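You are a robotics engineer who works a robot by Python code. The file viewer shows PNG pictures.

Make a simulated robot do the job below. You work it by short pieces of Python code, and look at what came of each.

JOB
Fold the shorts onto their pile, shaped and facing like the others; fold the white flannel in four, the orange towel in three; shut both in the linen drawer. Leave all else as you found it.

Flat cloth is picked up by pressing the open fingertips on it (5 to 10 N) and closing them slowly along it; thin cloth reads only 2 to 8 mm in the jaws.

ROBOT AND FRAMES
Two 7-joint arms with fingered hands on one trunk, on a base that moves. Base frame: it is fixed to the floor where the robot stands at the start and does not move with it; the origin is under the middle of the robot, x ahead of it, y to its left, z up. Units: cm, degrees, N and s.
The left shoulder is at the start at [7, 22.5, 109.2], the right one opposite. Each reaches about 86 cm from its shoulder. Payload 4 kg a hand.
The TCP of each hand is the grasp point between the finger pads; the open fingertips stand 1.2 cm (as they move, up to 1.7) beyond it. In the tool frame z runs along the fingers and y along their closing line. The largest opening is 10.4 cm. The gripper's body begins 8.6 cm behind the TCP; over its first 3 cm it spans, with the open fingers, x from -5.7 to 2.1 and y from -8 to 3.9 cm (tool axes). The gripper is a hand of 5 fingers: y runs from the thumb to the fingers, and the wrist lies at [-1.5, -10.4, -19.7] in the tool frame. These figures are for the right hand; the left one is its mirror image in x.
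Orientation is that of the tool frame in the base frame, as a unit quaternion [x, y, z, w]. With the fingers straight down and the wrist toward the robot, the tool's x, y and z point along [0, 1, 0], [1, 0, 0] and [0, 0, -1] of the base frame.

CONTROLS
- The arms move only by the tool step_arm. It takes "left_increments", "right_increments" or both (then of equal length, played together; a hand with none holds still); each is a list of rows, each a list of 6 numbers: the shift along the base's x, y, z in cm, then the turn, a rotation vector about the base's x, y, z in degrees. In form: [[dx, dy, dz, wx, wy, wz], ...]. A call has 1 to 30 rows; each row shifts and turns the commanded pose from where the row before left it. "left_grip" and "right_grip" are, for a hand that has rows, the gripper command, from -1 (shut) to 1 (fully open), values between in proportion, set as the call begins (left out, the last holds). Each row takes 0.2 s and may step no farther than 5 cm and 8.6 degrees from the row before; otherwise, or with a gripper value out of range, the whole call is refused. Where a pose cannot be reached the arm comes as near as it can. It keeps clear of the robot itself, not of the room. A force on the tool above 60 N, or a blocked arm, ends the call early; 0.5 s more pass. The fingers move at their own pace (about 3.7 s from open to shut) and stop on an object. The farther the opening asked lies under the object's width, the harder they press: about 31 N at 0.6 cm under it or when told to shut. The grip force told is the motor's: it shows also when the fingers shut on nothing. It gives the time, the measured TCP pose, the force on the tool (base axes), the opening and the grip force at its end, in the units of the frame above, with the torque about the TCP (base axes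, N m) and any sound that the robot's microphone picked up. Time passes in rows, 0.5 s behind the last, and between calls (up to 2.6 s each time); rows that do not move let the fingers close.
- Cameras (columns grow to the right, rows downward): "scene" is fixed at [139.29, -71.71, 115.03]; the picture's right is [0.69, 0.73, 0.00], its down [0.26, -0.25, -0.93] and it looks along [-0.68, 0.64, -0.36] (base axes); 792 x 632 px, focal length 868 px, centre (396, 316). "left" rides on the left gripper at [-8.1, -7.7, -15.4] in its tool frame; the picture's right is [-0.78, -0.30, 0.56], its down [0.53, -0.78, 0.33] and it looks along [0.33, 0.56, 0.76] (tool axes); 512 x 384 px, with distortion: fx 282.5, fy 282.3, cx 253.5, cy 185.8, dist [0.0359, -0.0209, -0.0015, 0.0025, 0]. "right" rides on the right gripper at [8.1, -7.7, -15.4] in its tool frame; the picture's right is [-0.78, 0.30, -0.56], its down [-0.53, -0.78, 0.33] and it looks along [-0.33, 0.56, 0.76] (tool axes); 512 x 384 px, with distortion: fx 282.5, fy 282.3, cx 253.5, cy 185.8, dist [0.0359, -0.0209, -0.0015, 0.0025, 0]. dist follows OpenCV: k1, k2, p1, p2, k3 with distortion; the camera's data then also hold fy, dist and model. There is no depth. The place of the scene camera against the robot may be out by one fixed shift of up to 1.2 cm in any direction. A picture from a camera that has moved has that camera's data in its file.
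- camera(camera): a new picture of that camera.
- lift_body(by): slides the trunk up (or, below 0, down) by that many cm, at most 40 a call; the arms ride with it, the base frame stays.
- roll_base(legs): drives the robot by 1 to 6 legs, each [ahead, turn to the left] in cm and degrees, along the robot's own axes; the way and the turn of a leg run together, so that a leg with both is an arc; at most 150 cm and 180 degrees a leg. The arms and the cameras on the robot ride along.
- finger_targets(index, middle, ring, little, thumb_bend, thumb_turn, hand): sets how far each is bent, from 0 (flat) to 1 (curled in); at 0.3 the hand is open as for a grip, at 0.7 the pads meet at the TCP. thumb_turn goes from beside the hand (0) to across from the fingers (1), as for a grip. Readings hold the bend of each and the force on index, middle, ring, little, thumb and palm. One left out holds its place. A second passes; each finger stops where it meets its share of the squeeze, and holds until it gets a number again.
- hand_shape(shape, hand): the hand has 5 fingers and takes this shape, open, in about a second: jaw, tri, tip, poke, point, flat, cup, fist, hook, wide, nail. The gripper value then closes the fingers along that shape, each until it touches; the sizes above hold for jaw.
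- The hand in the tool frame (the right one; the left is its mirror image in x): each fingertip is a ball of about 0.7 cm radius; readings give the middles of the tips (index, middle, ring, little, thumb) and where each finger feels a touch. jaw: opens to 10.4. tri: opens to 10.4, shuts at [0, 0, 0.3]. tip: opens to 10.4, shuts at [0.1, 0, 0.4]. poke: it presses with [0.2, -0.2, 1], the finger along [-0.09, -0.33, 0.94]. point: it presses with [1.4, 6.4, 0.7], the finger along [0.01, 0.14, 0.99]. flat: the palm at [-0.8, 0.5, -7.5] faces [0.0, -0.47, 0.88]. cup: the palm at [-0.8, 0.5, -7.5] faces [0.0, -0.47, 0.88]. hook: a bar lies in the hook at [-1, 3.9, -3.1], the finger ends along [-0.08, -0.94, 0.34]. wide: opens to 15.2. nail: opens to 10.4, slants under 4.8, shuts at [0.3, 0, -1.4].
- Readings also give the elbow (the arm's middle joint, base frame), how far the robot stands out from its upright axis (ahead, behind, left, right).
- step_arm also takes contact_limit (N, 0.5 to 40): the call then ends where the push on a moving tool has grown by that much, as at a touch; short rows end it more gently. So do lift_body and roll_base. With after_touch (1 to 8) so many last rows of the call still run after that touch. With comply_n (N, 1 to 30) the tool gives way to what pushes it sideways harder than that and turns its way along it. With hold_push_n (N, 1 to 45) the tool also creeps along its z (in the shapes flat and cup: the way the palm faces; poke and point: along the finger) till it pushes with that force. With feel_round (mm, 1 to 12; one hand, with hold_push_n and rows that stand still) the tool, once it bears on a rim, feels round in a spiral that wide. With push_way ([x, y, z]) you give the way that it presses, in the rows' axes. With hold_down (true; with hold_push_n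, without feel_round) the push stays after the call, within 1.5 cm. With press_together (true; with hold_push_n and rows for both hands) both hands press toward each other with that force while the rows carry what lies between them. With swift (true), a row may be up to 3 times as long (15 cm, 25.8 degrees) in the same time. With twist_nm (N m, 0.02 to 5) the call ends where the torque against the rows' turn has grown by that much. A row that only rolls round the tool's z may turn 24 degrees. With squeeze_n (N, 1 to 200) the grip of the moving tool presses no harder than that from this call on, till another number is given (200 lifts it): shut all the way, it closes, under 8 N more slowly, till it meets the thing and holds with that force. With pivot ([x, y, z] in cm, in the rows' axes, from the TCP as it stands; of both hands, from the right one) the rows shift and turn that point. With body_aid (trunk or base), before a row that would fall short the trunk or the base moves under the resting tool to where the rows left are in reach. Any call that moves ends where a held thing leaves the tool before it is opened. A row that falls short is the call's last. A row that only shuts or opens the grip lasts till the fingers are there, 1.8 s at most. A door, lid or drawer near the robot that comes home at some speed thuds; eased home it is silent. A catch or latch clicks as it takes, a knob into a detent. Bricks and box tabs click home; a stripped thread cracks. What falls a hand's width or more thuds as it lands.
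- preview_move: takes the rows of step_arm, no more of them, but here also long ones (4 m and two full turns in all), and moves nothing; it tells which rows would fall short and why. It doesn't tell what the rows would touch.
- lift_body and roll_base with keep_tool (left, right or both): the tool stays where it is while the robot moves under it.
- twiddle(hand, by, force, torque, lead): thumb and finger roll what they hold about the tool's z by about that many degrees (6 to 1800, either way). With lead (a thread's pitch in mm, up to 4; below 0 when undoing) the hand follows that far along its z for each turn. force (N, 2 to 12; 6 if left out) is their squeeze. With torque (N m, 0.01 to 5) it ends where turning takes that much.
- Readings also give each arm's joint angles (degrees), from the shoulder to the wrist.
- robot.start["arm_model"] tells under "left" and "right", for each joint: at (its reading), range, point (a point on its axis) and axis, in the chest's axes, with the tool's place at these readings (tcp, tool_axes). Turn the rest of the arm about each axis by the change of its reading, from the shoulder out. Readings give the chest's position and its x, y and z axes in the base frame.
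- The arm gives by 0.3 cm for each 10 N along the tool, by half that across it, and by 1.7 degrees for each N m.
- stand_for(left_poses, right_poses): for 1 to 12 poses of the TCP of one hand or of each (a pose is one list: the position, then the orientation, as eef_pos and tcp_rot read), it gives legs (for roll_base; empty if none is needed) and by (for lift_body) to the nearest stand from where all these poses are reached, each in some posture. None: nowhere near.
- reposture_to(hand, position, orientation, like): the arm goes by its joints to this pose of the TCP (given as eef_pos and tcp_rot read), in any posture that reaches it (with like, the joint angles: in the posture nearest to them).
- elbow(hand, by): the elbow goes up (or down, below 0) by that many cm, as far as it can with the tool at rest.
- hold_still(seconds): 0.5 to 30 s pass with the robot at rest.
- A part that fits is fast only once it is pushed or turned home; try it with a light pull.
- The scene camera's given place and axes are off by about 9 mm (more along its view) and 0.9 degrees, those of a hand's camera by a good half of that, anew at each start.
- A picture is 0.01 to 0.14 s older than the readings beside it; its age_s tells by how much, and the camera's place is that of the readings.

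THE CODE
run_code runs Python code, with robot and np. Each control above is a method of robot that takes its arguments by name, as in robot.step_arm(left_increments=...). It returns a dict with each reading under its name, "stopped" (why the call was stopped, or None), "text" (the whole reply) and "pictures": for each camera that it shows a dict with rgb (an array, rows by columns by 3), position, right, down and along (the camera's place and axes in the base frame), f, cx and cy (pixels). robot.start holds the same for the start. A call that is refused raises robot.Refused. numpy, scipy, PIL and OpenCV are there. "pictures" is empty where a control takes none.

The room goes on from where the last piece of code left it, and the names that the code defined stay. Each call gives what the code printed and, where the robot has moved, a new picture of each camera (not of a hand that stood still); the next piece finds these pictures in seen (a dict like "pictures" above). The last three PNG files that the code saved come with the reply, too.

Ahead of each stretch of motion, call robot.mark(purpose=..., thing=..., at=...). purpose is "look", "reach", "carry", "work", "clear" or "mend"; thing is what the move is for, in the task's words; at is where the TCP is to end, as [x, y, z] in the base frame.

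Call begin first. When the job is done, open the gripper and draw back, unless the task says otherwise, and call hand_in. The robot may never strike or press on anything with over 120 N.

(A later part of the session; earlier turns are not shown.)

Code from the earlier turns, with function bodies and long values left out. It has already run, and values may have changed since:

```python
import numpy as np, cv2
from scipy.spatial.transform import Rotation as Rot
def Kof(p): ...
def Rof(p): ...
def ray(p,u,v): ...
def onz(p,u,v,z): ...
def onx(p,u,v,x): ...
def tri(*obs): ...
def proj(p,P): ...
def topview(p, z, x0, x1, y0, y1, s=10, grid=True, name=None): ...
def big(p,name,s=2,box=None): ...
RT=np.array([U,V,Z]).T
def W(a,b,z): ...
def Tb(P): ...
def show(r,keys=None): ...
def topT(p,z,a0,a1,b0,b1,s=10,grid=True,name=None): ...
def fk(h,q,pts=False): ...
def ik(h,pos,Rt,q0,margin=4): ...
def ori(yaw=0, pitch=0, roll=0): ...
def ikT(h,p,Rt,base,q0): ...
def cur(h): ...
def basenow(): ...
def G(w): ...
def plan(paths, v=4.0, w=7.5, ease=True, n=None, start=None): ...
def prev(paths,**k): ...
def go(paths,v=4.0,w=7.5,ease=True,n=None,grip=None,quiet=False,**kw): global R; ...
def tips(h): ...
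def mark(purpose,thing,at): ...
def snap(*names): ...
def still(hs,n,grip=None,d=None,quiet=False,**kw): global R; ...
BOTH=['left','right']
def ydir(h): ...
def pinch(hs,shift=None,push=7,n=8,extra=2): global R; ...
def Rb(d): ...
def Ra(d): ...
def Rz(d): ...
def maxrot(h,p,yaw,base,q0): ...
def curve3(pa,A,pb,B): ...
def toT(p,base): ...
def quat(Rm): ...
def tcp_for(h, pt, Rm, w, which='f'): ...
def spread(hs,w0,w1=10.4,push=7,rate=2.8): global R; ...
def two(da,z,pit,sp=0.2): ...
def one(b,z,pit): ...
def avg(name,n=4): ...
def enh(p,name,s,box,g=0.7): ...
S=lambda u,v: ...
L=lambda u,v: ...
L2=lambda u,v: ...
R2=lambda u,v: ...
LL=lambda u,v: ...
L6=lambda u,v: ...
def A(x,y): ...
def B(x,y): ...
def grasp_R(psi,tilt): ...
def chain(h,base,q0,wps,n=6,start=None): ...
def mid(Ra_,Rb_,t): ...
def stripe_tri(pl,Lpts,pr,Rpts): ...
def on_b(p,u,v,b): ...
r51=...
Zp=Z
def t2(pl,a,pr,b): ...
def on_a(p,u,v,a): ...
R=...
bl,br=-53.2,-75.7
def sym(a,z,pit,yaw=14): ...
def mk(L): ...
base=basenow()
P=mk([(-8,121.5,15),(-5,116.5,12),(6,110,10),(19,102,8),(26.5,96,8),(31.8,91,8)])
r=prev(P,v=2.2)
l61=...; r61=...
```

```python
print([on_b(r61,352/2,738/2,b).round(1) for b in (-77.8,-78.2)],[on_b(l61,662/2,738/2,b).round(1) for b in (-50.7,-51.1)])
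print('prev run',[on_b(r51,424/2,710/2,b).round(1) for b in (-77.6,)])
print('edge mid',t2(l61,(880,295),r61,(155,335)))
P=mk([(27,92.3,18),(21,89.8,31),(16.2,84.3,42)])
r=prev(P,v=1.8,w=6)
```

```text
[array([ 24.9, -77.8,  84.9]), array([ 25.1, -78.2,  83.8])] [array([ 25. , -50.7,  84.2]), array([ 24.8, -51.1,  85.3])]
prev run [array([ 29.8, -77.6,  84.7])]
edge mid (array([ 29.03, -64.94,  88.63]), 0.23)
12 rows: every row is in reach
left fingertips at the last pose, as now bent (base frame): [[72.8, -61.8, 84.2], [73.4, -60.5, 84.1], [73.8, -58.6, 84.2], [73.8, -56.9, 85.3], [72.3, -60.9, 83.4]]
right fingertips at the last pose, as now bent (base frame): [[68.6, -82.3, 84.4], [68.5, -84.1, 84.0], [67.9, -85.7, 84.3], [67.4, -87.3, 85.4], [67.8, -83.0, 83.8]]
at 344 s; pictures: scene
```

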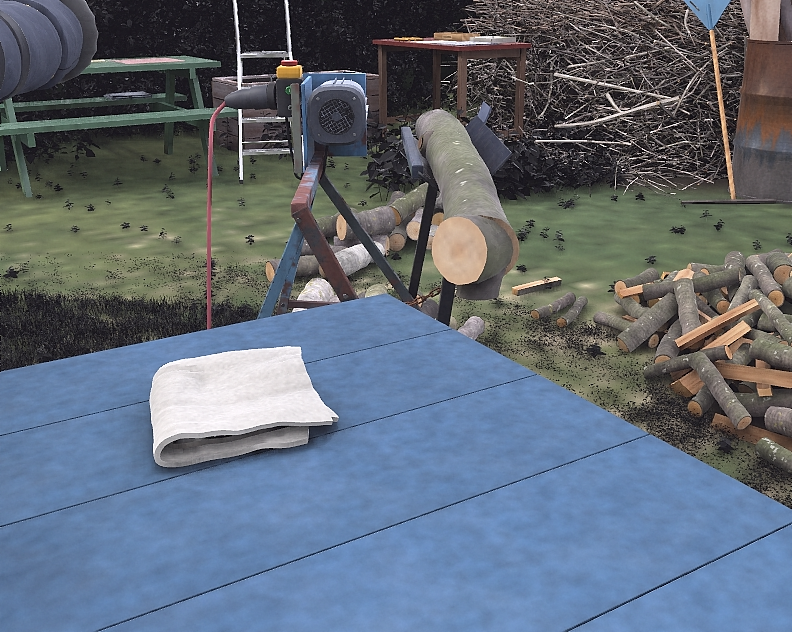

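```python
P=mk([(33.3,91.2,9),(27.5,92.6,19),(21,89.8,31),(16.2,84.3,42)])
mark('work','orange towel',(16.2,br,84.3))
go(mk([(33.2,91,8)]),v=1.0,ease=False,quiet=True)
go(mk([(27.5,92.5,19),(21,89.8,31),(16.2,84.3,42)]),v=1.8,w=6)
l62=avg('left',2); r62=avg('right',2); big(l62,'a.png',2); big(r62,'b.png',2)
```

```text
stopped: None t 348.1
left T [ 16.14 -53.27  84.3 ] F [0.15 0.75 0.8 ] w 0.0 gf 30.8 ff [0.0, 0.0, 0.0, 0.0, 0.0, 0.0] q [40.1, 40.4, -70.8, 102.2, -30.6, -44.4, 89.5] elb [-21.   -21.44  97.2 ]
right T [ 16.17 -75.72  84.25] F [ 1.58 -1.2   1.1 ] w 0.0 gf 30.9 ff [0.0, 0.1, 0.0, 0.0, 0.0, 0.0] q [39.0, 40.4, -68.3, 101.0, -29.4, -40.1, 87.0] elb [ -22.78 -106.36   97.  ]
base T [-46.22 -63.39] hd -1.0999999999999996 chest z 116.97 out [65.0, 27.0, 50.0, 50.0]
at 348 s; pictures: scene, right, left, a.png, b.png
```

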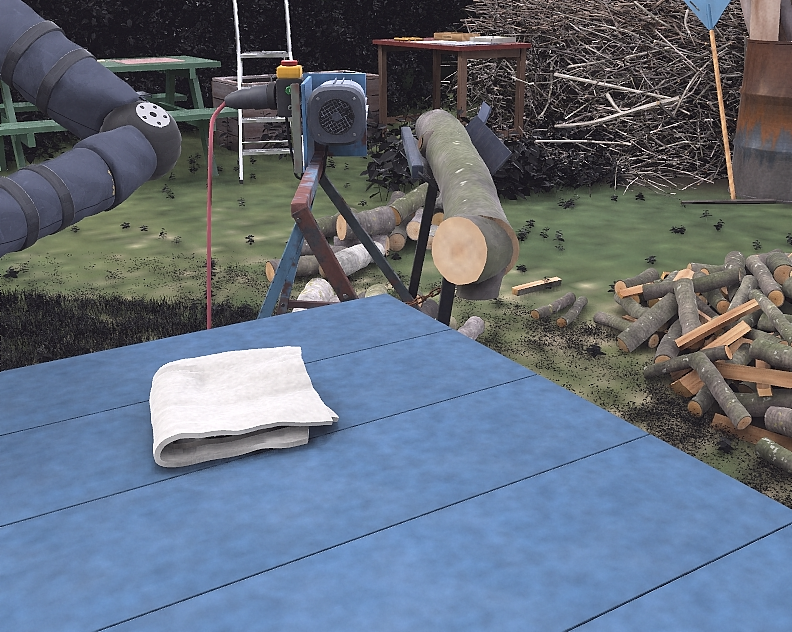

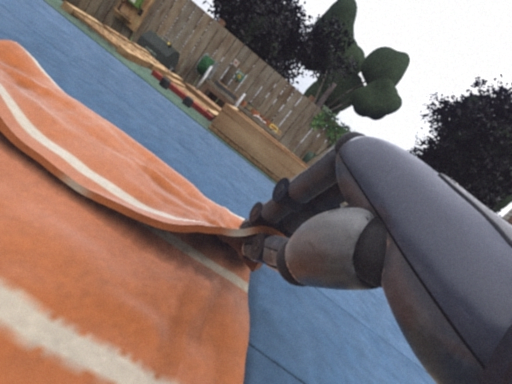

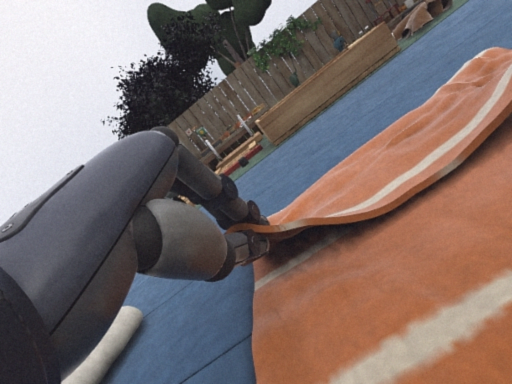

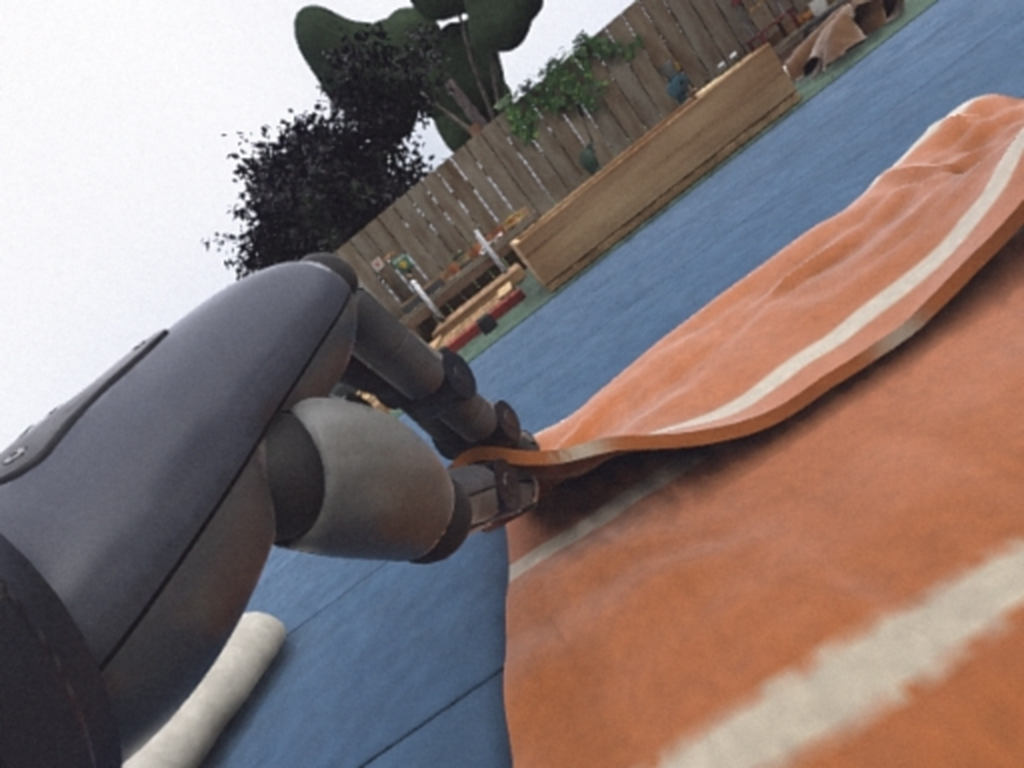

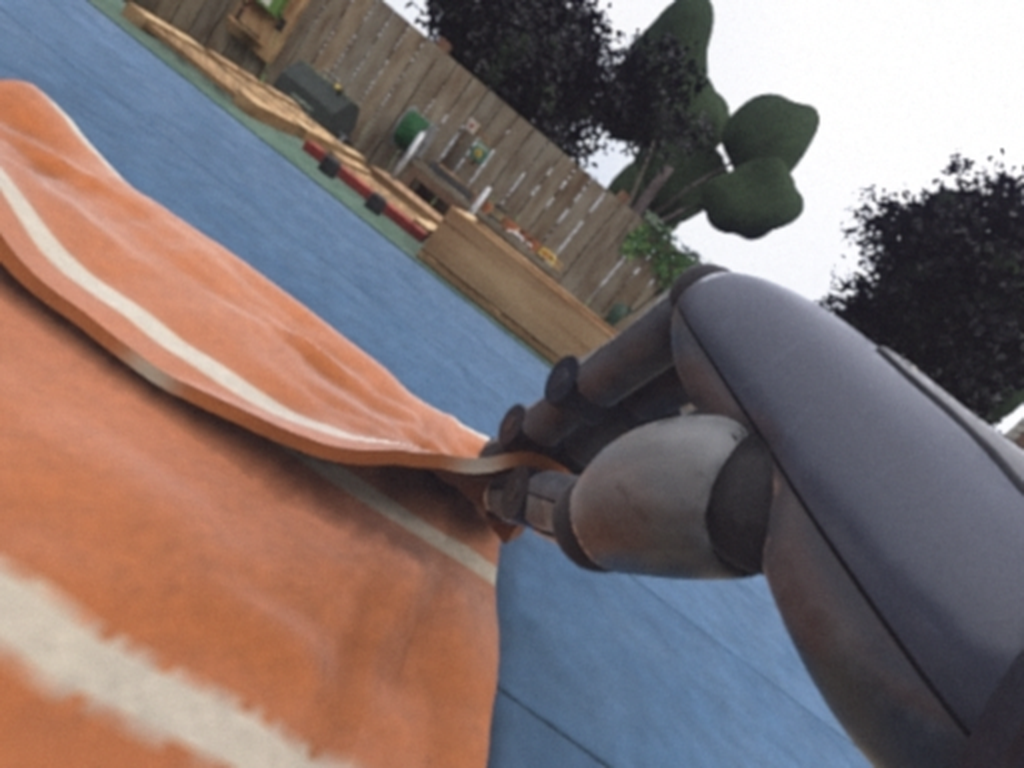

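```python
print('edge mid',t2(l62,(900,335),r62,(155,375)))
print('stripe4',[Zp(l62,*q,80.5) for q in [(720,765),(850,683),(1020,580)]],[Zp(r62,*q,80.5) for q in [(0,590),(150,695),(280,760)]])
print('stripe3',[Zp(l62,*q,80.5) for q in [(512,572),(620,505)]],[Zp(r62,*q,80.5) for q in [(495,577),(400,512)]])
print('left edge',[Zp(l62,*q,80.4) for q in [(507,590),(505,670),(512,760)]],'right',[Zp(r62,*q,80.4) for q in [(498,590),(499,670),(490,760)]])
print('apex R',[Zp(l62,965,102,z) for z in (82,83,84)],'apex L',[Zp(r62,50,95,z) for z in (82,83,84)])
print(R['left_fingertips'],R['right_fingertips'])
```

```text
edge mid (array([ 14.77, -65.23,  81.02]), 0.25)
stripe4 [array([  7.4, -54.8,  80.5]), array([  7.4, -57.7,  80.5]), array([  7.4, -61. ,  80.5])] [array([  7. , -68.1,  80.5]), array([  6.9, -71.2,  80.5]), array([  7.2, -73.8,  80.5])]
stripe3 [array([ 18.1, -50.5,  80.5]), array([ 17.5, -55.4,  80.5])] [array([ 17.2, -78. ,  80.5]), array([ 17. , -73.8,  80.5])]
left edge [array([ 17.4, -50.2,  80.4]), array([ 13.6, -49.9,  80.4]), array([ 10.5, -50. ,  80.4])] right [array([ 16.8, -78.2,  80.4]), array([ 13.1, -78.5,  80.4]), array([ 10.1, -78.5,  80.4])]
apex R [array([ 27.1, -79. ,  82. ]), array([ 23.8, -76.5,  83. ]), array([ 20.6, -74. ,  84. ])] apex L [array([ 26.8, -49.5,  82. ]), array([ 23.6, -52.1,  83. ]), array([ 20.3, -54.7,  84. ])]
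[[-0.56, 0.36, 0.4], [0.88, 0.32, 0.49], [2.66, 0.0, 0.07], [4.24, 0.23, -1.12], [-0.06, -0.68, 0.41]] [[0.73, 0.64, 0.46], [-1.1, 0.16, 0.51], [-2.66, -0.11, -0.02], [-4.27, 0.21, -1.18], [0.0, -0.35, 0.33]]
at 348 s; pictures: none, as the robot has not moved
```

```python
mark('work','orange towel',(14.1,br,84))
bl,br=-53.0,-75.8
go(mk([(14.1,83.9,42)]),v=1.0,ease=False,quiet=True)
mark('clear','orange towel',(14.1,br,84.2))
still(BOTH,9,grip={'left':5.2,'right':5.2},d={'left':(0,0,.25),'right':(0,0,.25)})
l63=avg('left',2); r63=avg('right',2); big(l63,'a.png',2); big(r63,'b.png',2); print(R['left_fingertips'],R['right_fingertips'])
```

```text
stopped: None t 352.0
left T [ 14.17 -53.    84.18] F [-0.82 -0.48 -0.9 ] w 5.19 gf 0.0 ff [0.0, 0.0, 0.0, 0.1, 0.0, 0.0] q [37.7, 42.1, -70.5, 105.8, -32.2, -46.3, 89.2] elb [-22.19 -20.66  97.  ]
right T [ 14.26 -75.79  84.2 ] F [ 0.79 -0.34  0.3 ] w 5.21 gf 0.1 ff [0.0, 0.1, 0.1, 0.0, 0.1, 0.0] q [36.1, 41.8, -67.5, 104.5, -32.1, -41.6, 87.7] elb [ -24.09 -106.95   96.6 ]
base T [-46.22 -63.39] hd -1.0999999999999996 chest z 116.97 out [65.0, 27.0, 51.0, 51.0]
[[-0.62, 3.27, 0.24], [1.13, 3.37, 0.43], [2.82, 3.38, 0.0], [4.24, 3.51, -1.22], [-0.03, -3.34, 0.26]] [[0.58, 3.25, 0.33], [-1.05, 3.32, 0.46], [-2.68, 3.23, -0.01], [-4.29, 3.58, -1.17], [-0.03, -3.37, 0.21]]
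at 352 s; pictures: scene, right, left, a.png, b.png
```

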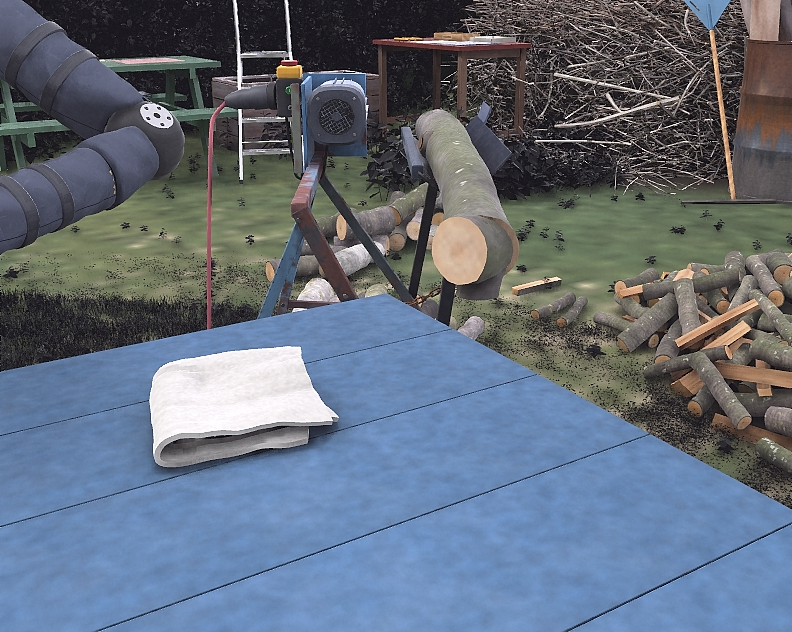

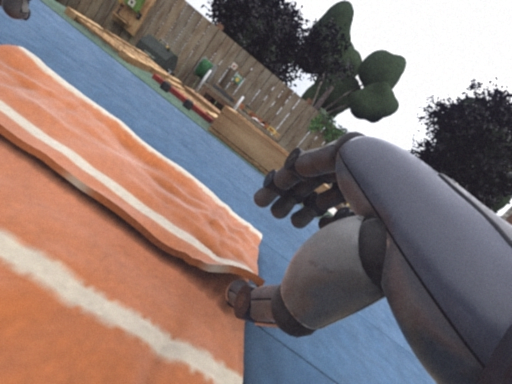

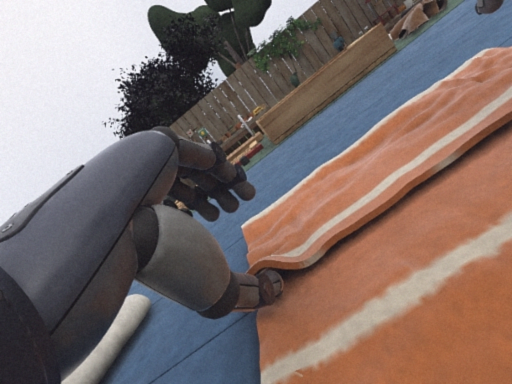

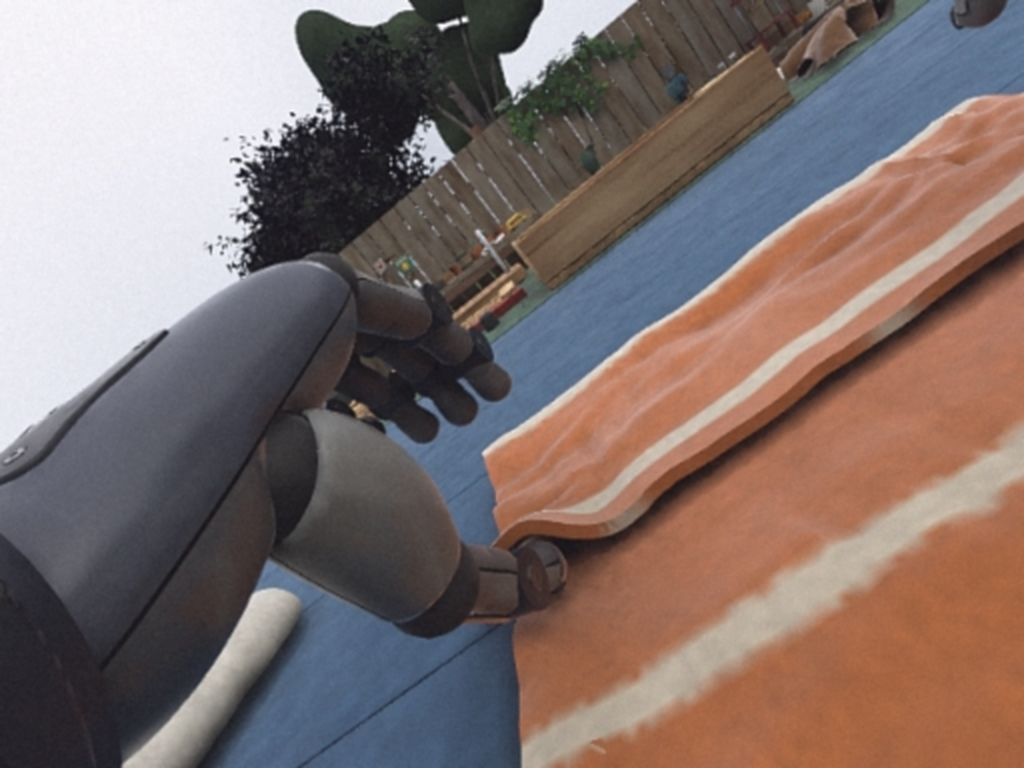

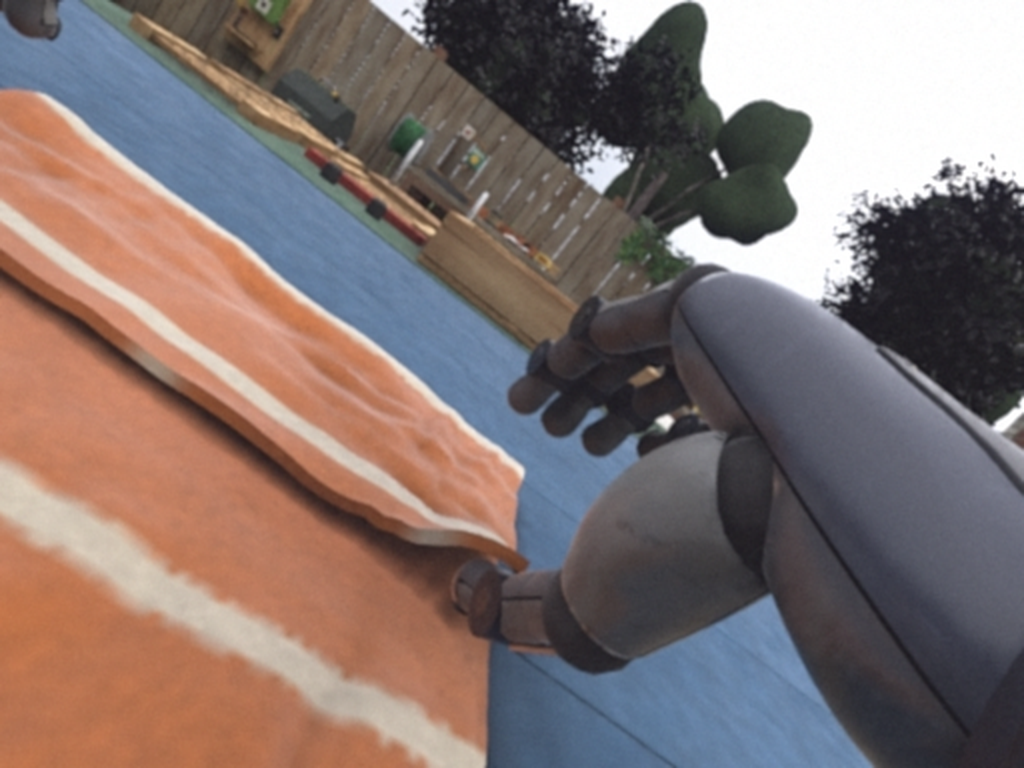

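```python
mark('clear','orange towel',(9.5,br,84.4))
go(mk([(9.5,84.4,42)]),v=1.3,ease=False,quiet=True)
mark('reach','orange towel',(-4.5,br,82))
go(mk([(3,85.5,42),(-3,85,42),(-4.5,82,42)]),v=2.2,grip={'left':8.5,'right':8.5})
l64=avg('left',2); r64=avg('right',2); big(l64,'a.png',2); big(r64,'b.png',2)
```

```text
stopped: None t 355.5
left T [ -4.51 -53.03  81.97] F [-1.06  0.18  0.3 ] w 8.58 gf 0.1 ff [0.0, 0.1, 0.1, 0.0, 0.0, 0.0] q [18.0, 51.3, -78.8, 128.9, -55.0, -63.5, 94.3] elb [-31.22 -16.65  96.  ]
right T [ -4.53 -75.67  81.95] F [ 0.57 -0.29  0.  ] w 8.43 gf 0.2 ff [0.1, 0.0, 0.0, 0.0, 0.1, 0.1] q [14.7, 52.4, -73.7, 128.7, -54.4, -58.4, 93.3] elb [ -33.95 -111.09   96.1 ]
base T [-46.21 -63.38] hd -1.0999999999999996 chest z 116.9 out [47.0, 27.0, 54.0, 54.0]
at 356 s; pictures: scene, right, left, a.png, b.png
```

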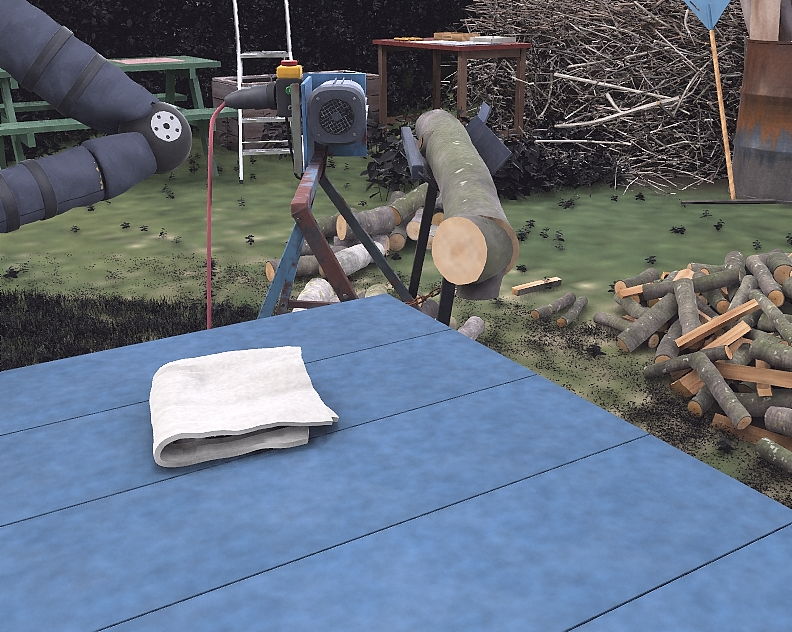

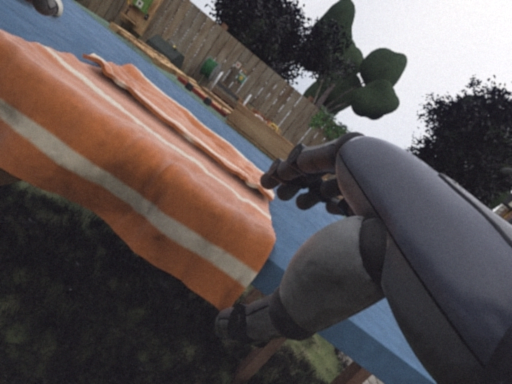

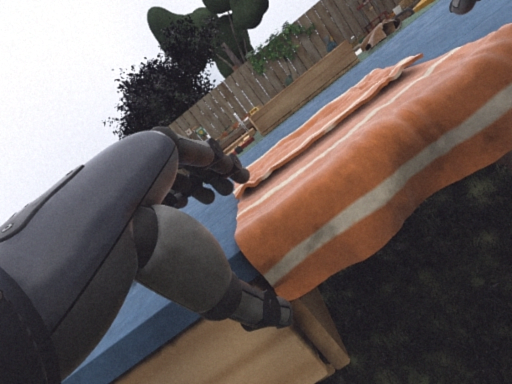

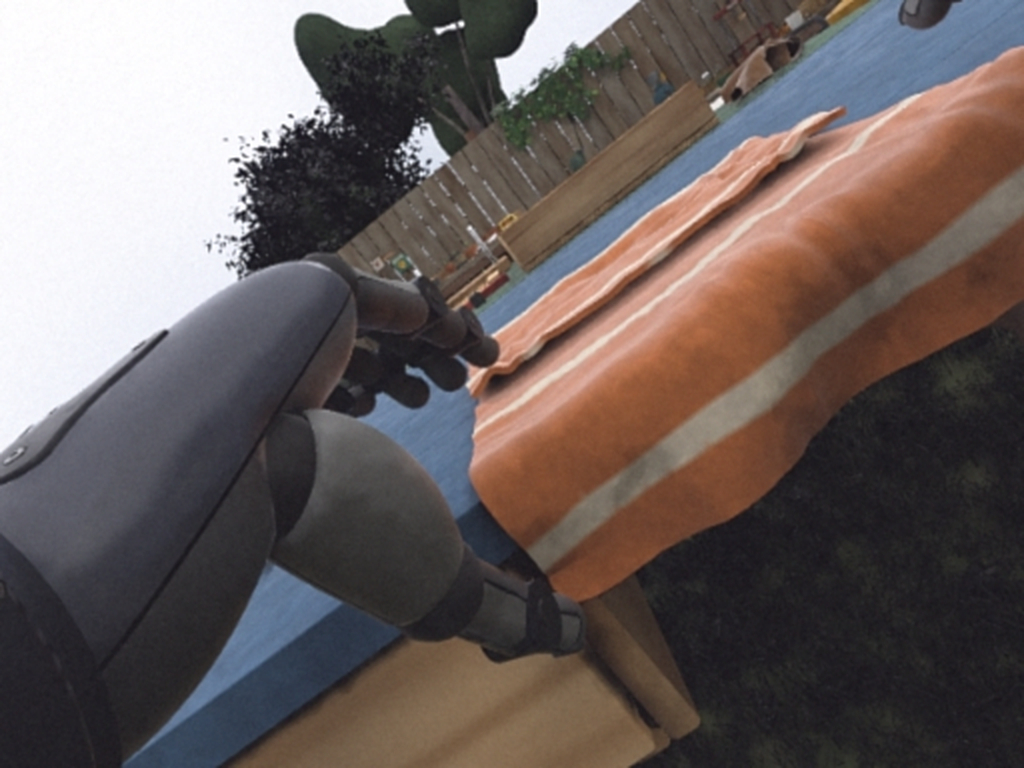

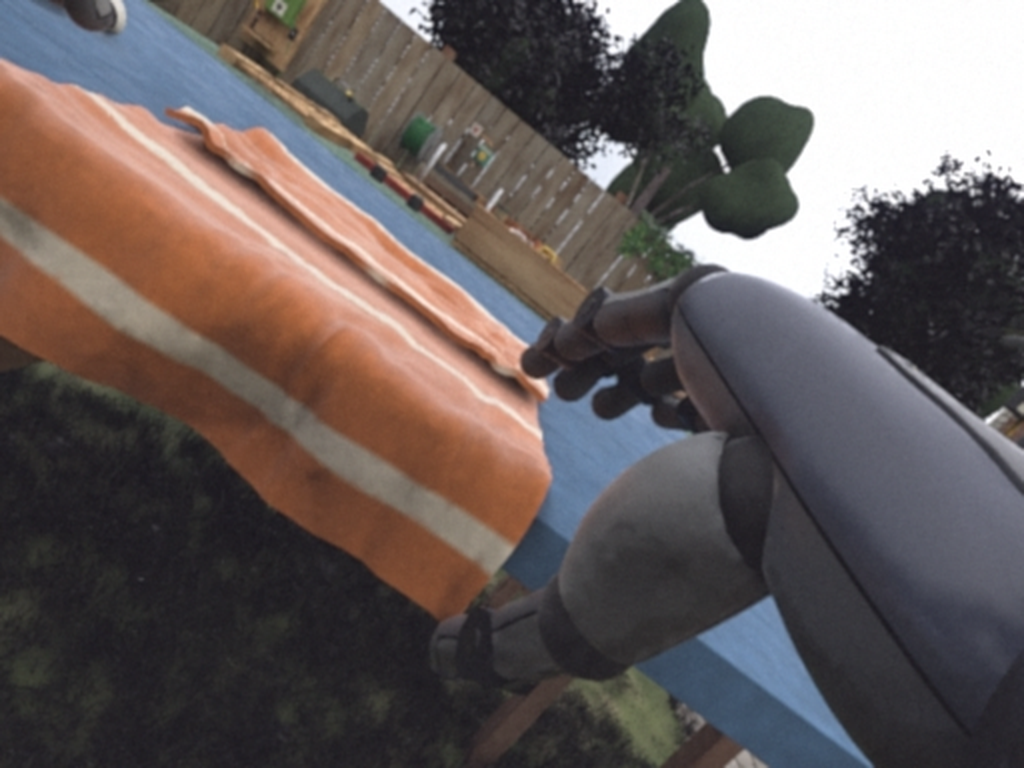

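```python
for b in (-77.7,-78.3): print('R corner',on_b(r64,447/2,625/2,b).round(1),'stripe',on_b(r64,503/2,560/2,b).round(1),'top',on_b(r64,550/2,478/2,b).round(1))
for b in (-50.3,-50.9): print('L corner',on_b(l64,570/2,603/2,b).round(1),'stripe',on_b(l64,537/2,562/2,b).round(1),'top',on_b(l64,470/2,468/2,b).round(1))
print('flap R corner',t2(l64,(845,110),r64,(546,398)),'flap L corner',t2(l64,(472,393),r64,(167,111)))
print('stripe4 R',t2(l64,(920,93),r64,(542,437)),'L',t2(l64,(474,434),r64,(80,88)))
print('apex',t2(l64,(745,140),r64,(520,340)),t2(l64,(497,330),r64,(262,128)))
print(tips('left')[4],tips('right')[4])
```

```text
R corner [ -3.6 -77.7  75.6] stripe [ -3.6 -77.7  79. ] top [ -1.3 -77.7  81.8]
R corner [ -1.7 -78.3  74.3] stripe [ -1.7 -78.3  78. ] top [  0.7 -78.3  81.1]
L corner [  0.9 -50.3  73.5] stripe [  1.1 -50.3  75.9] top [  2.7 -50.3  80.9]
L corner [ -1.2 -50.9  74.8] stripe [ -1.  -50.9  77.1] top [  0.5 -50.9  81.5]
flap R corner (array([ 12.6 , -78.12,  81.58]), 0.11) flap L corner (array([ 11.24, -51.13,  81.8 ]), 0.22)
stripe4 R (array([  7.52, -78.37,  80.85]), 0.23) L (array([  5.68, -50.82,  81.2 ]), 0.12)
apex (array([ 17.51, -74.95,  82.96]), 0.27) (array([ 14.02, -54.5 ,  83.76]), 0.01)
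[ -7.93 -52.07  78.34] [ -7.99 -76.51  78.39]
at 356 s; pictures: none, as the robot has not moved
```

```python
bl,br=-53.2,-75.9
mark('work','orange towel',(0.5,br,78))
go({'left':[((-2.8,bl,80.5),None),((-2.5,bl,78.3),None)],'right':[((-2.3,br,80.5),None),((-1.8,br,78.3),None)]},v=1.2,quiet=True)
still(BOTH,4,hold_push_n=4.0,push_way=[0,0,-1])
still(BOTH,7,d={'left':(3.9,0,0),'right':(2.3,0,0)},hold_push_n=4.0,push_way=[0,0,-1])
print(tips('left')[[0,1,4]],tips('right')[[0,1,4]])
l65=avg('left',2); r65=avg('right',2); big(l65,'a.png',2); big(r65,'b.png',2)
```

```text
stopped: None t 358.5
left T [ -2.47 -53.18  77.92] F [-0.72 -0.46  3.  ] w 8.58 gf 0.0 ff [0.0, 0.0, 0.0, 0.0, 0.0, 0.0] q [17.5, 47.9, -78.0, 119.2, -58.5, -59.3, 99.9] elb [-30.93 -18.02  94.6 ]
right T [ -1.78 -75.91  78.  ] F [ 0.89 -0.83  1.8 ] w 8.45 gf 0.0 ff [0.0, 0.1, 0.0, 0.0, 0.0, 0.0] q [16.1, 49.2, -73.7, 118.7, -57.2, -53.8, 99.4] elb [ -33.08 -109.88   95.  ]
base T [-46.22 -63.38] hd -1.0999999999999996 chest z 116.91 out [50.0, 27.0, 53.0, 53.0]
stopped: None t 360.4
left T [  1.26 -53.25  77.97] F [-1.89  0.72  3.6 ] w 8.56 gf 0.0 ff [0.1, 0.0, 0.1, 0.1, 0.0, 0.1] q [20.8, 46.2, -75.5, 115.0, -54.6, -55.2, 99.7] elb [-29.33 -18.81  94.4 ]
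right T [  0.49 -75.93  77.92] F [-0.66 -0.24  3.2 ] w 8.29 gf 0.1 ff [0.0, 0.1, 0.1, 0.1, 0.0, 0.0] q [18.1, 47.8, -72.3, 115.7, -55.4, -51.3, 99.4] elb [ -32.06 -109.36   94.7 ]
base T [-46.22 -63.38] hd -1.0999999999999996 chest z 116.91 out [52.0, 27.0, 52.0, 53.0]
[[  4.82 -54.78  80.97]
 [  5.32 -53.14  81.07]
 [ -2.12 -52.29  74.32]] [[  4.12 -74.42  80.94]
 [  4.65 -76.01  81.  ]
 [ -2.95 -76.76  74.33]]
at 360 s; pictures: scene, right, left, a.png, b.png
```

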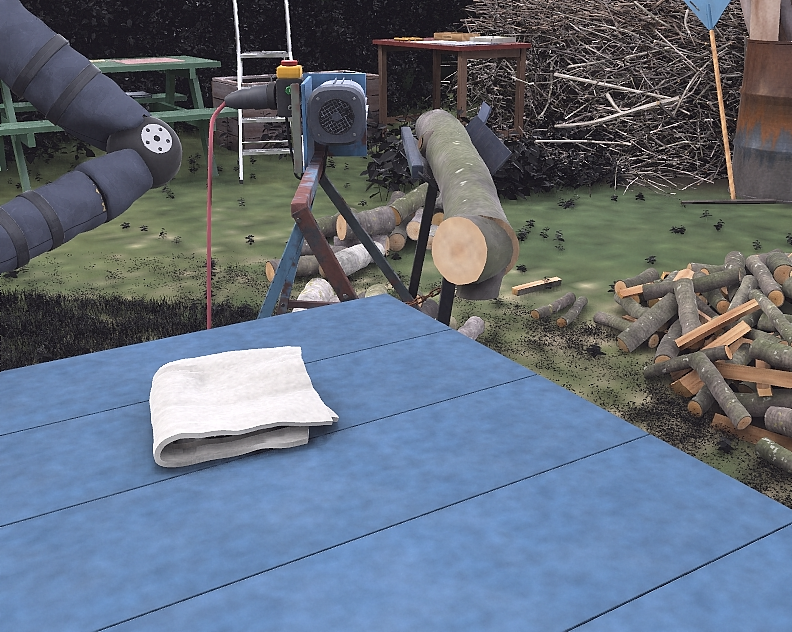

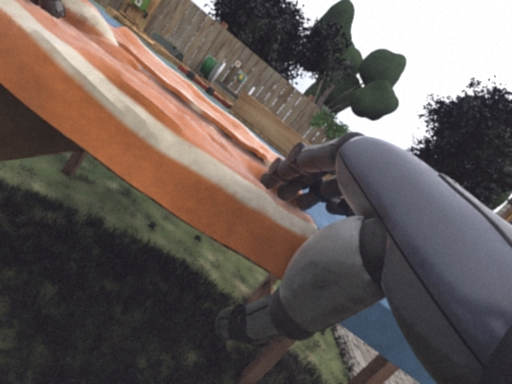

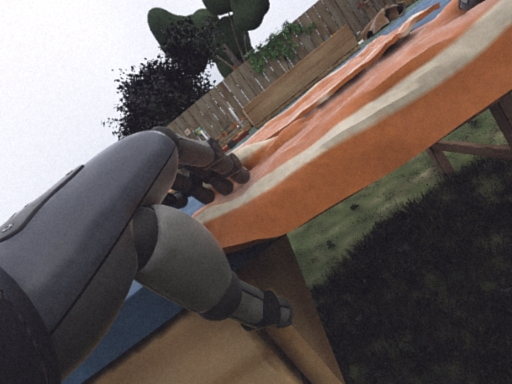

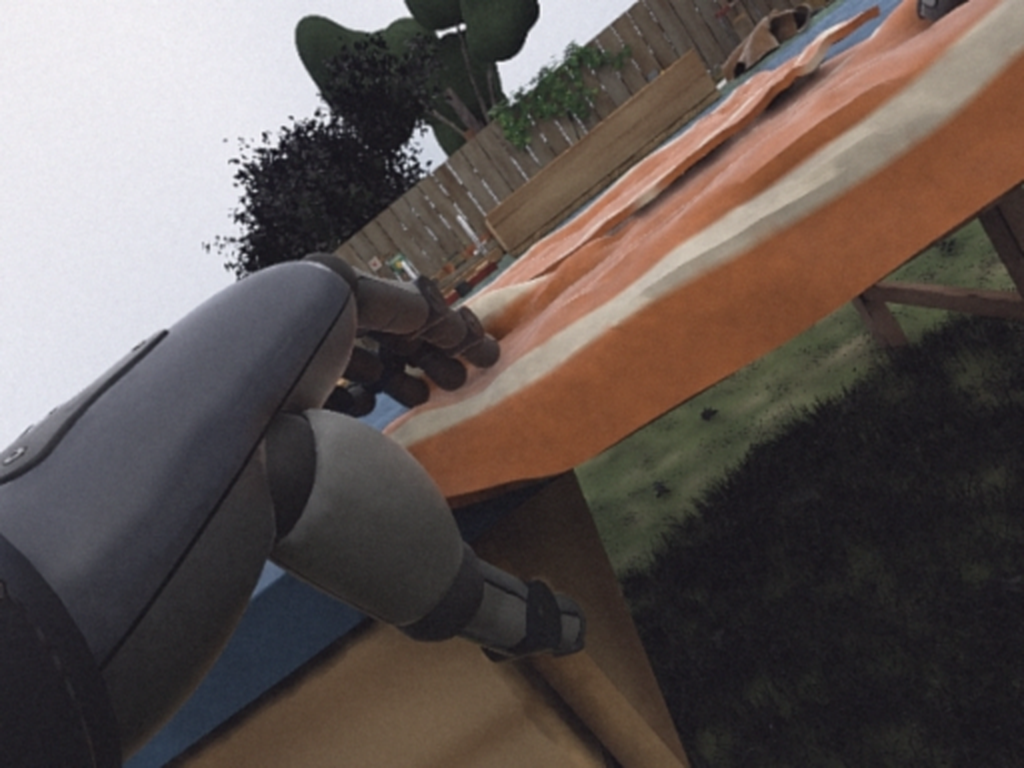

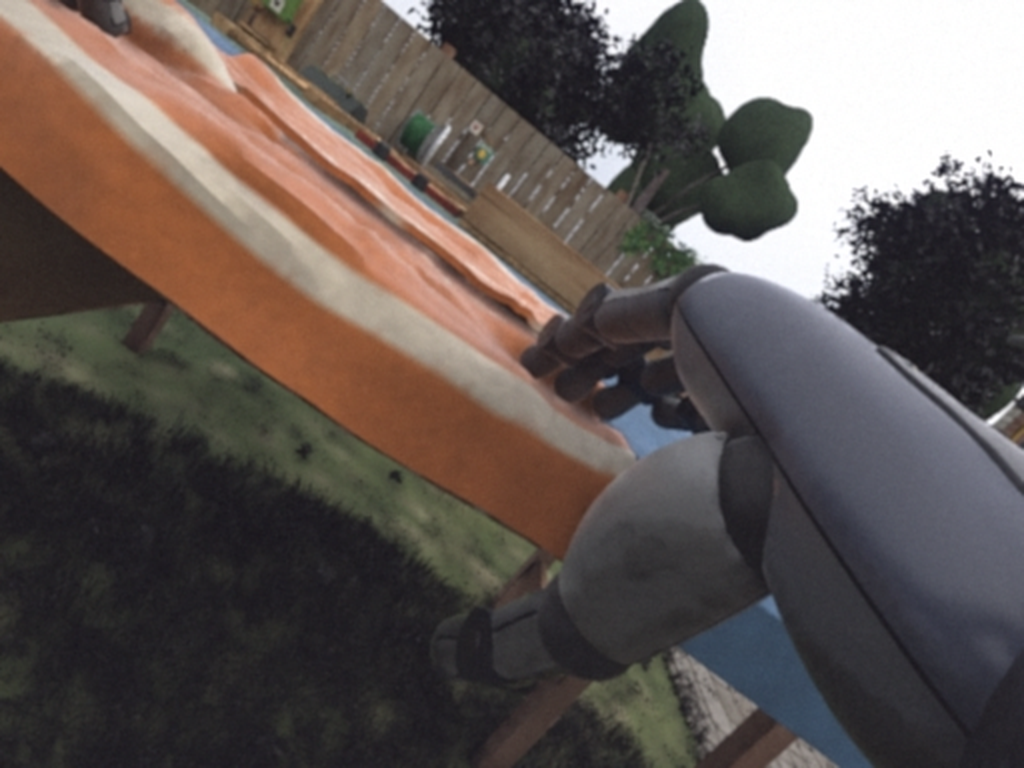

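```python
print('stripe R',on_b(r65,630/2,465/2,-78.2).round(1),[Zp(r65,480,385,z) for z in (80.7,81.1)])
print('stripe L',on_b(l65,392/2,440/2,-50.8).round(1),[Zp(l65,520,378,z) for z in (80.7,81.1)])
for a_ in (-1.5,-2.5,-3.3): print(a_,'R',on_a(r65,550/2,552/2,a_).round(1),on_a(r65,400/2,455/2,a_).round(1),'L',on_a(l65,450/2,497/2,a_).round(1),on_a(l65,570/2,470/2,a_).round(1))
print('flap R corner',on_b(l65,878/2,10/2,-78.1))
```

```text
stripe R [ -1.  -78.2  81. ] [array([ -3. , -73.1,  80.7]), array([ -4.6, -72.9,  81.1])]
stripe L [  2.  -50.8  81.2] [array([  0.1, -55.6,  80.7]), array([ -1.8, -55.8,  81.1])]
-1.5 R [ -1.5 -77.9  77.5] [ -1.5 -72.6  77.2] L [ -1.5 -52.2  79.5] [ -1.5 -55.3  78.1]
-2.5 R [ -2.5 -77.5  77.9] [ -2.5 -72.6  77.6] L [ -2.5 -52.5  79.9] [ -2.5 -55.4  78.5]
-3.3 R [ -3.3 -77.2  78.3] [ -3.3 -72.5  78. ] L [ -3.3 -52.8  80.1] [ -3.3 -55.5  78.8]
flap R corner [ 12.47 -78.1   81.73]
at 360 s; pictures: none, as the robot has not moved
```

```python
still(BOTH,4,d={'left':(-1.7,0,0),'right':(0.6,0,0)},hold_push_n=4.0,push_way=[0,0,-1],quiet=True)
l66=avg('left',2); r66=avg('right',2); big(l66,'a.png',2); big(r66,'b.png',2); show(R); print(tips('left')[[0,1,4]],tips('right')[[0,1,4]])
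```

```text
stopped: None t 362.0
left T [ -0.29 -53.22  77.91] F [ 1.61 -0.37  5.  ] w 8.58 gf 0.1 ff [0.0, 0.0, 0.0, 0.0, 0.0, 0.0] q [18.9, 46.8, -75.8, 116.7, -56.4, -56.6, 99.6] elb [-30.22 -18.49  94.4 ]
right T [  1.12 -75.97  77.86] F [-0.43  0.11  3.9 ] w 8.34 gf 0.0 ff [0.0, 0.0, 0.0, 0.0, 0.1, 0.0] q [18.6, 47.4, -72.0, 114.8, -55.1, -50.7, 99.5] elb [ -31.79 -109.2    94.6 ]
base T [-46.21 -63.38] hd -1.0999999999999996 chest z 116.92 out [53.0, 27.0, 52.0, 53.0]
[[  3.34 -54.74  80.99]
 [  3.77 -53.1   81.02]
 [ -3.67 -52.27  74.25]] [[  4.9  -74.43  80.92]
 [  5.28 -76.05  80.94]
 [ -2.31 -76.8   74.27]]
at 362 s; pictures: scene, right, left, a.png, b.png
```

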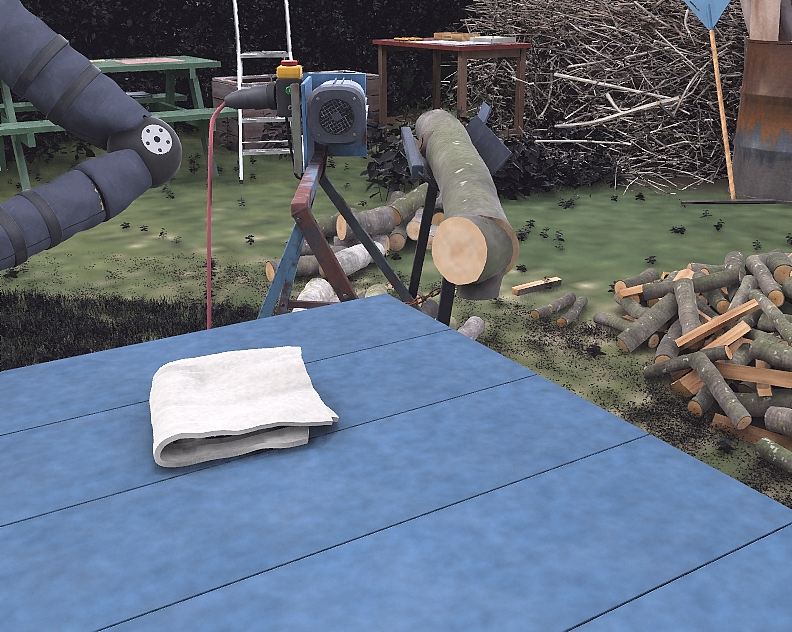

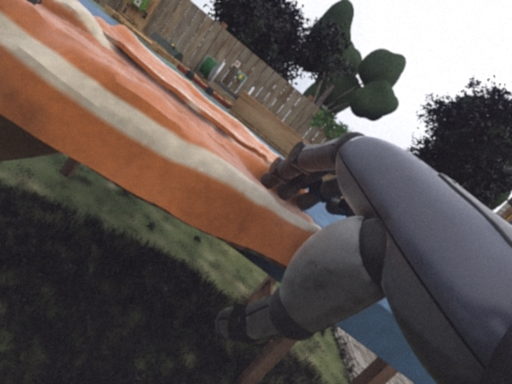

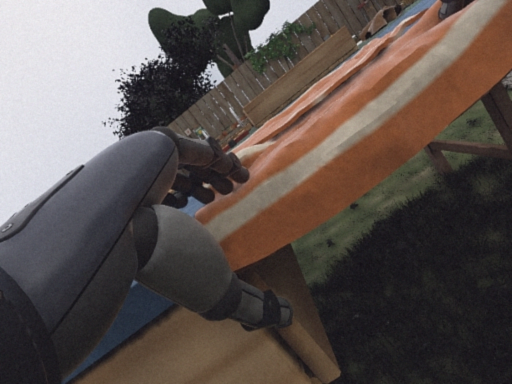

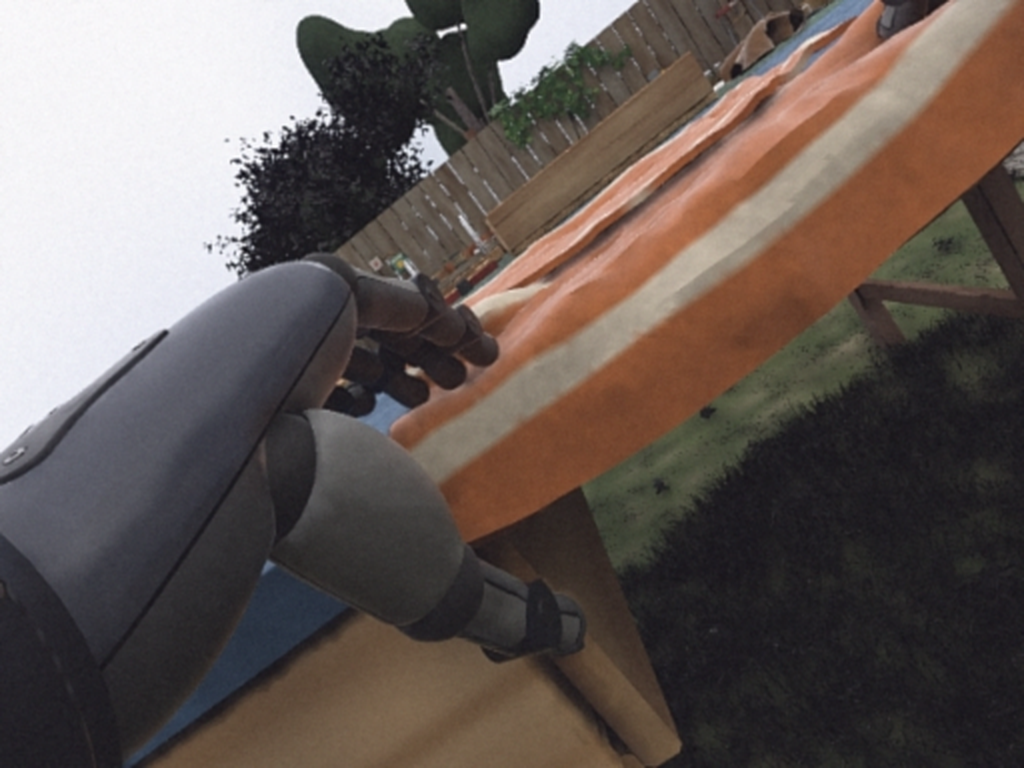

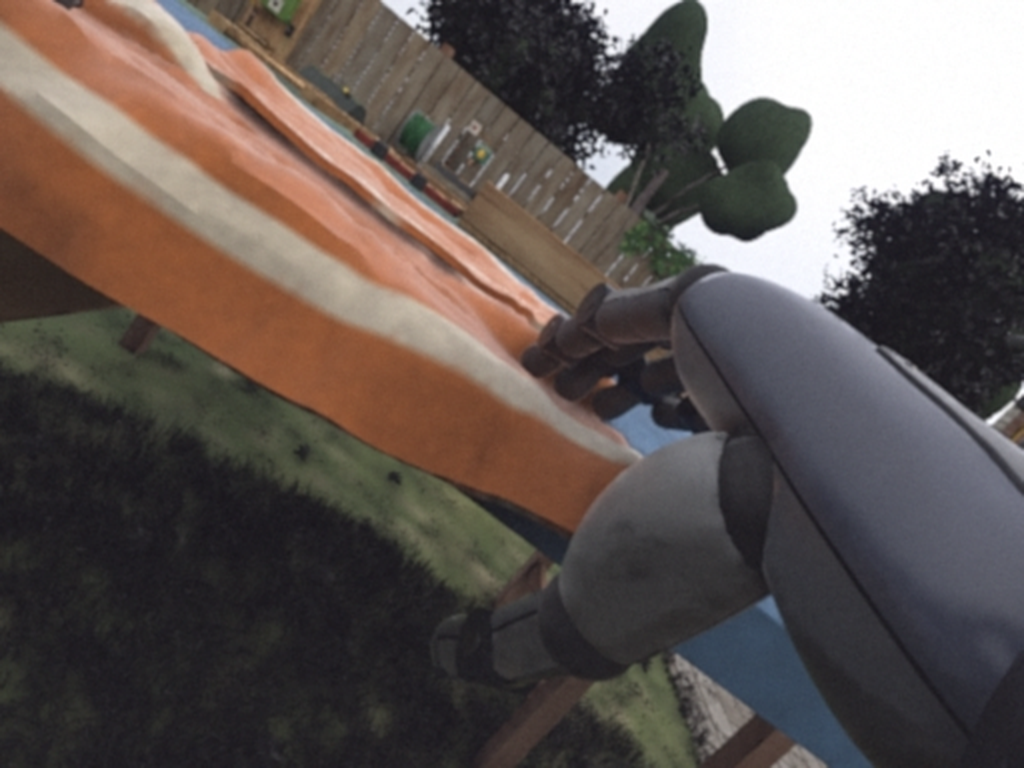

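```python
def rows_from(h,poses):
    p0,R0_=cur(h); out=[]
    for p,Rm in poses:
        out.append(np.r_[RT@(np.array(p)-p0),RT@np.degrees(Rot.from_matrix(Rm@R0_.T).as_rotvec())].tolist()); p0,R0_=np.array(p),Rm
    return out
arg={}
for h,yaw,bb in (('left',-14,-53.4),('right',14,-75.8)):
    t0=tips(h)[4]; I=[0,1,2.5,4.5,7,11,15]
    aa=[t0[0],t0[0]+0.2,(t0[0]-1.3)/2,-1.35,-1.3,-1.5,-1.3]; zz=[t0[2],t0[2]+0.75,75.3,76.1,77.4,79.3,80.9]; pp=[42,43,47,52,52,52,50]
    poses=[]
    for i in range(1,16):
        w_=max(0,8.5-0.565*i); Rm=ori(yaw,np.interp(i,I,pp))
        p=tcp_for(h,(np.interp(i,I,aa),0,np.interp(i,I,zz)-0.7),Rm,w_,'t'); p[1]=cur(h)[0][1]+(bb-cur(h)[0][1])*min(1,i/4)
        poses.append((p,Rm))
    print(h,[tuple(x[0].round(1)) for x in poses[::2]])
    arg[h+'_increments']=rows_from(h,poses)+[[0]*6]*2
r=robot.preview_move(**arg); print(r['text'][:200])
if 'every row is in reach' in r['text']:
    mark('reach','orange towel',poses[-1][0])
    R=robot.step_arm(**arg,left_grip=-1,right_grip=-1); show(R)
    l67=avg('left',2); r67=avg('right',2); big(l67,'a.png',2); big(r67,'b.png',2); print(R['left_fingertips'],R['right_fingertips'])
```

```text
left [(np.float64(-0.3), np.float64(-53.3), np.float64(78.5)), (np.float64(0.3), np.float64(-53.4), np.float64(78.8)), (np.float64(0.6), np.float64(-53.4), np.float64(79.4)), (np.float64(0.3), np.float64(-53.4), np.float64(80.0)), (np.float64(-0.1), np.float64(-53.4), np.float64(80.5)), (np.float64(-0.6), np.float64(-53.4), np.float64(81.0)), (np.float64(-0.8), np.float64(-53.4), np.float64(81.4)), (np.float64(-1.0), np.float64(-53.4), np.float64(81.7))]
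right [(np.float64(1.1), np.float64(-75.9), np.float64(78.5)), (np.float64(0.8), np.float64(-75.8), np.float64(78.8)), (np.float64(0.6), np.float64(-75.8), np.float64(79.4)), (np.float64(0.3), np.float64(-75.8), np.float64(80.0)), (np.float64(-0.1), np.float64(-75.8), np.float64(80.5)), (np.float64(-0.6), np.float64(-75.8), np.float64(81.0)), (np.float64(-0.8), np.float64(-75.8), np.float64(81.4)), (np.float64(-1.0), np.float64(-75.8), np.float64(81.7))]
every row is in reach
left fingertips at the last pose, as now bent (base frame): [[58.6, -59.7, 85.0], [59.4, -58.2, 85.0], [59.8, -56.5, 85.3], [59.4, -54.7, 86.2], [52.9, -56.3, 77.4]]
right finger
stopped: None t 366.1
left T [ -1.   -53.43  81.51] F [-0.04 -0.31  0.4 ] w 0.0 gf 30.8 ff [0.0, 0.0, 0.0, 0.1, 0.1, 0.1] q [16.1, 47.4, -74.6, 120.0, -65.5, -59.4, 101.8] elb [-31.3  -18.21  94.2 ]
right T [ -0.99 -75.82  81.46] F [0.72 0.46 1.1 ] w 0.92 gf 11.1 ff [0.1, 0.1, 0.0, 0.0, 0.0, 0.1] q [13.8, 49.2, -70.6, 119.7, -66.5, -54.1, 103.4] elb [ -33.88 -109.95   94.7 ]
base T [-46.22 -63.38] hd -1.0999999999999996 chest z 116.91 out [49.0, 27.0, 52.0, 53.0]
[[-0.59, 0.28, 0.39], [0.96, 0.22, 0.37], [2.74, -0.08, 0.03], [4.37, 3.98, -1.24], [0.02, -1.18, 0.26]] [[0.59, 0.25, 0.43], [-1.09, 0.02, 0.35], [-2.66, -0.16, 0.04], [-4.31, 0.12, -1.21], [0.01, -3.28, 0.38]]
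at 366 s; pictures: scene, right, left, a.png, b.png
```

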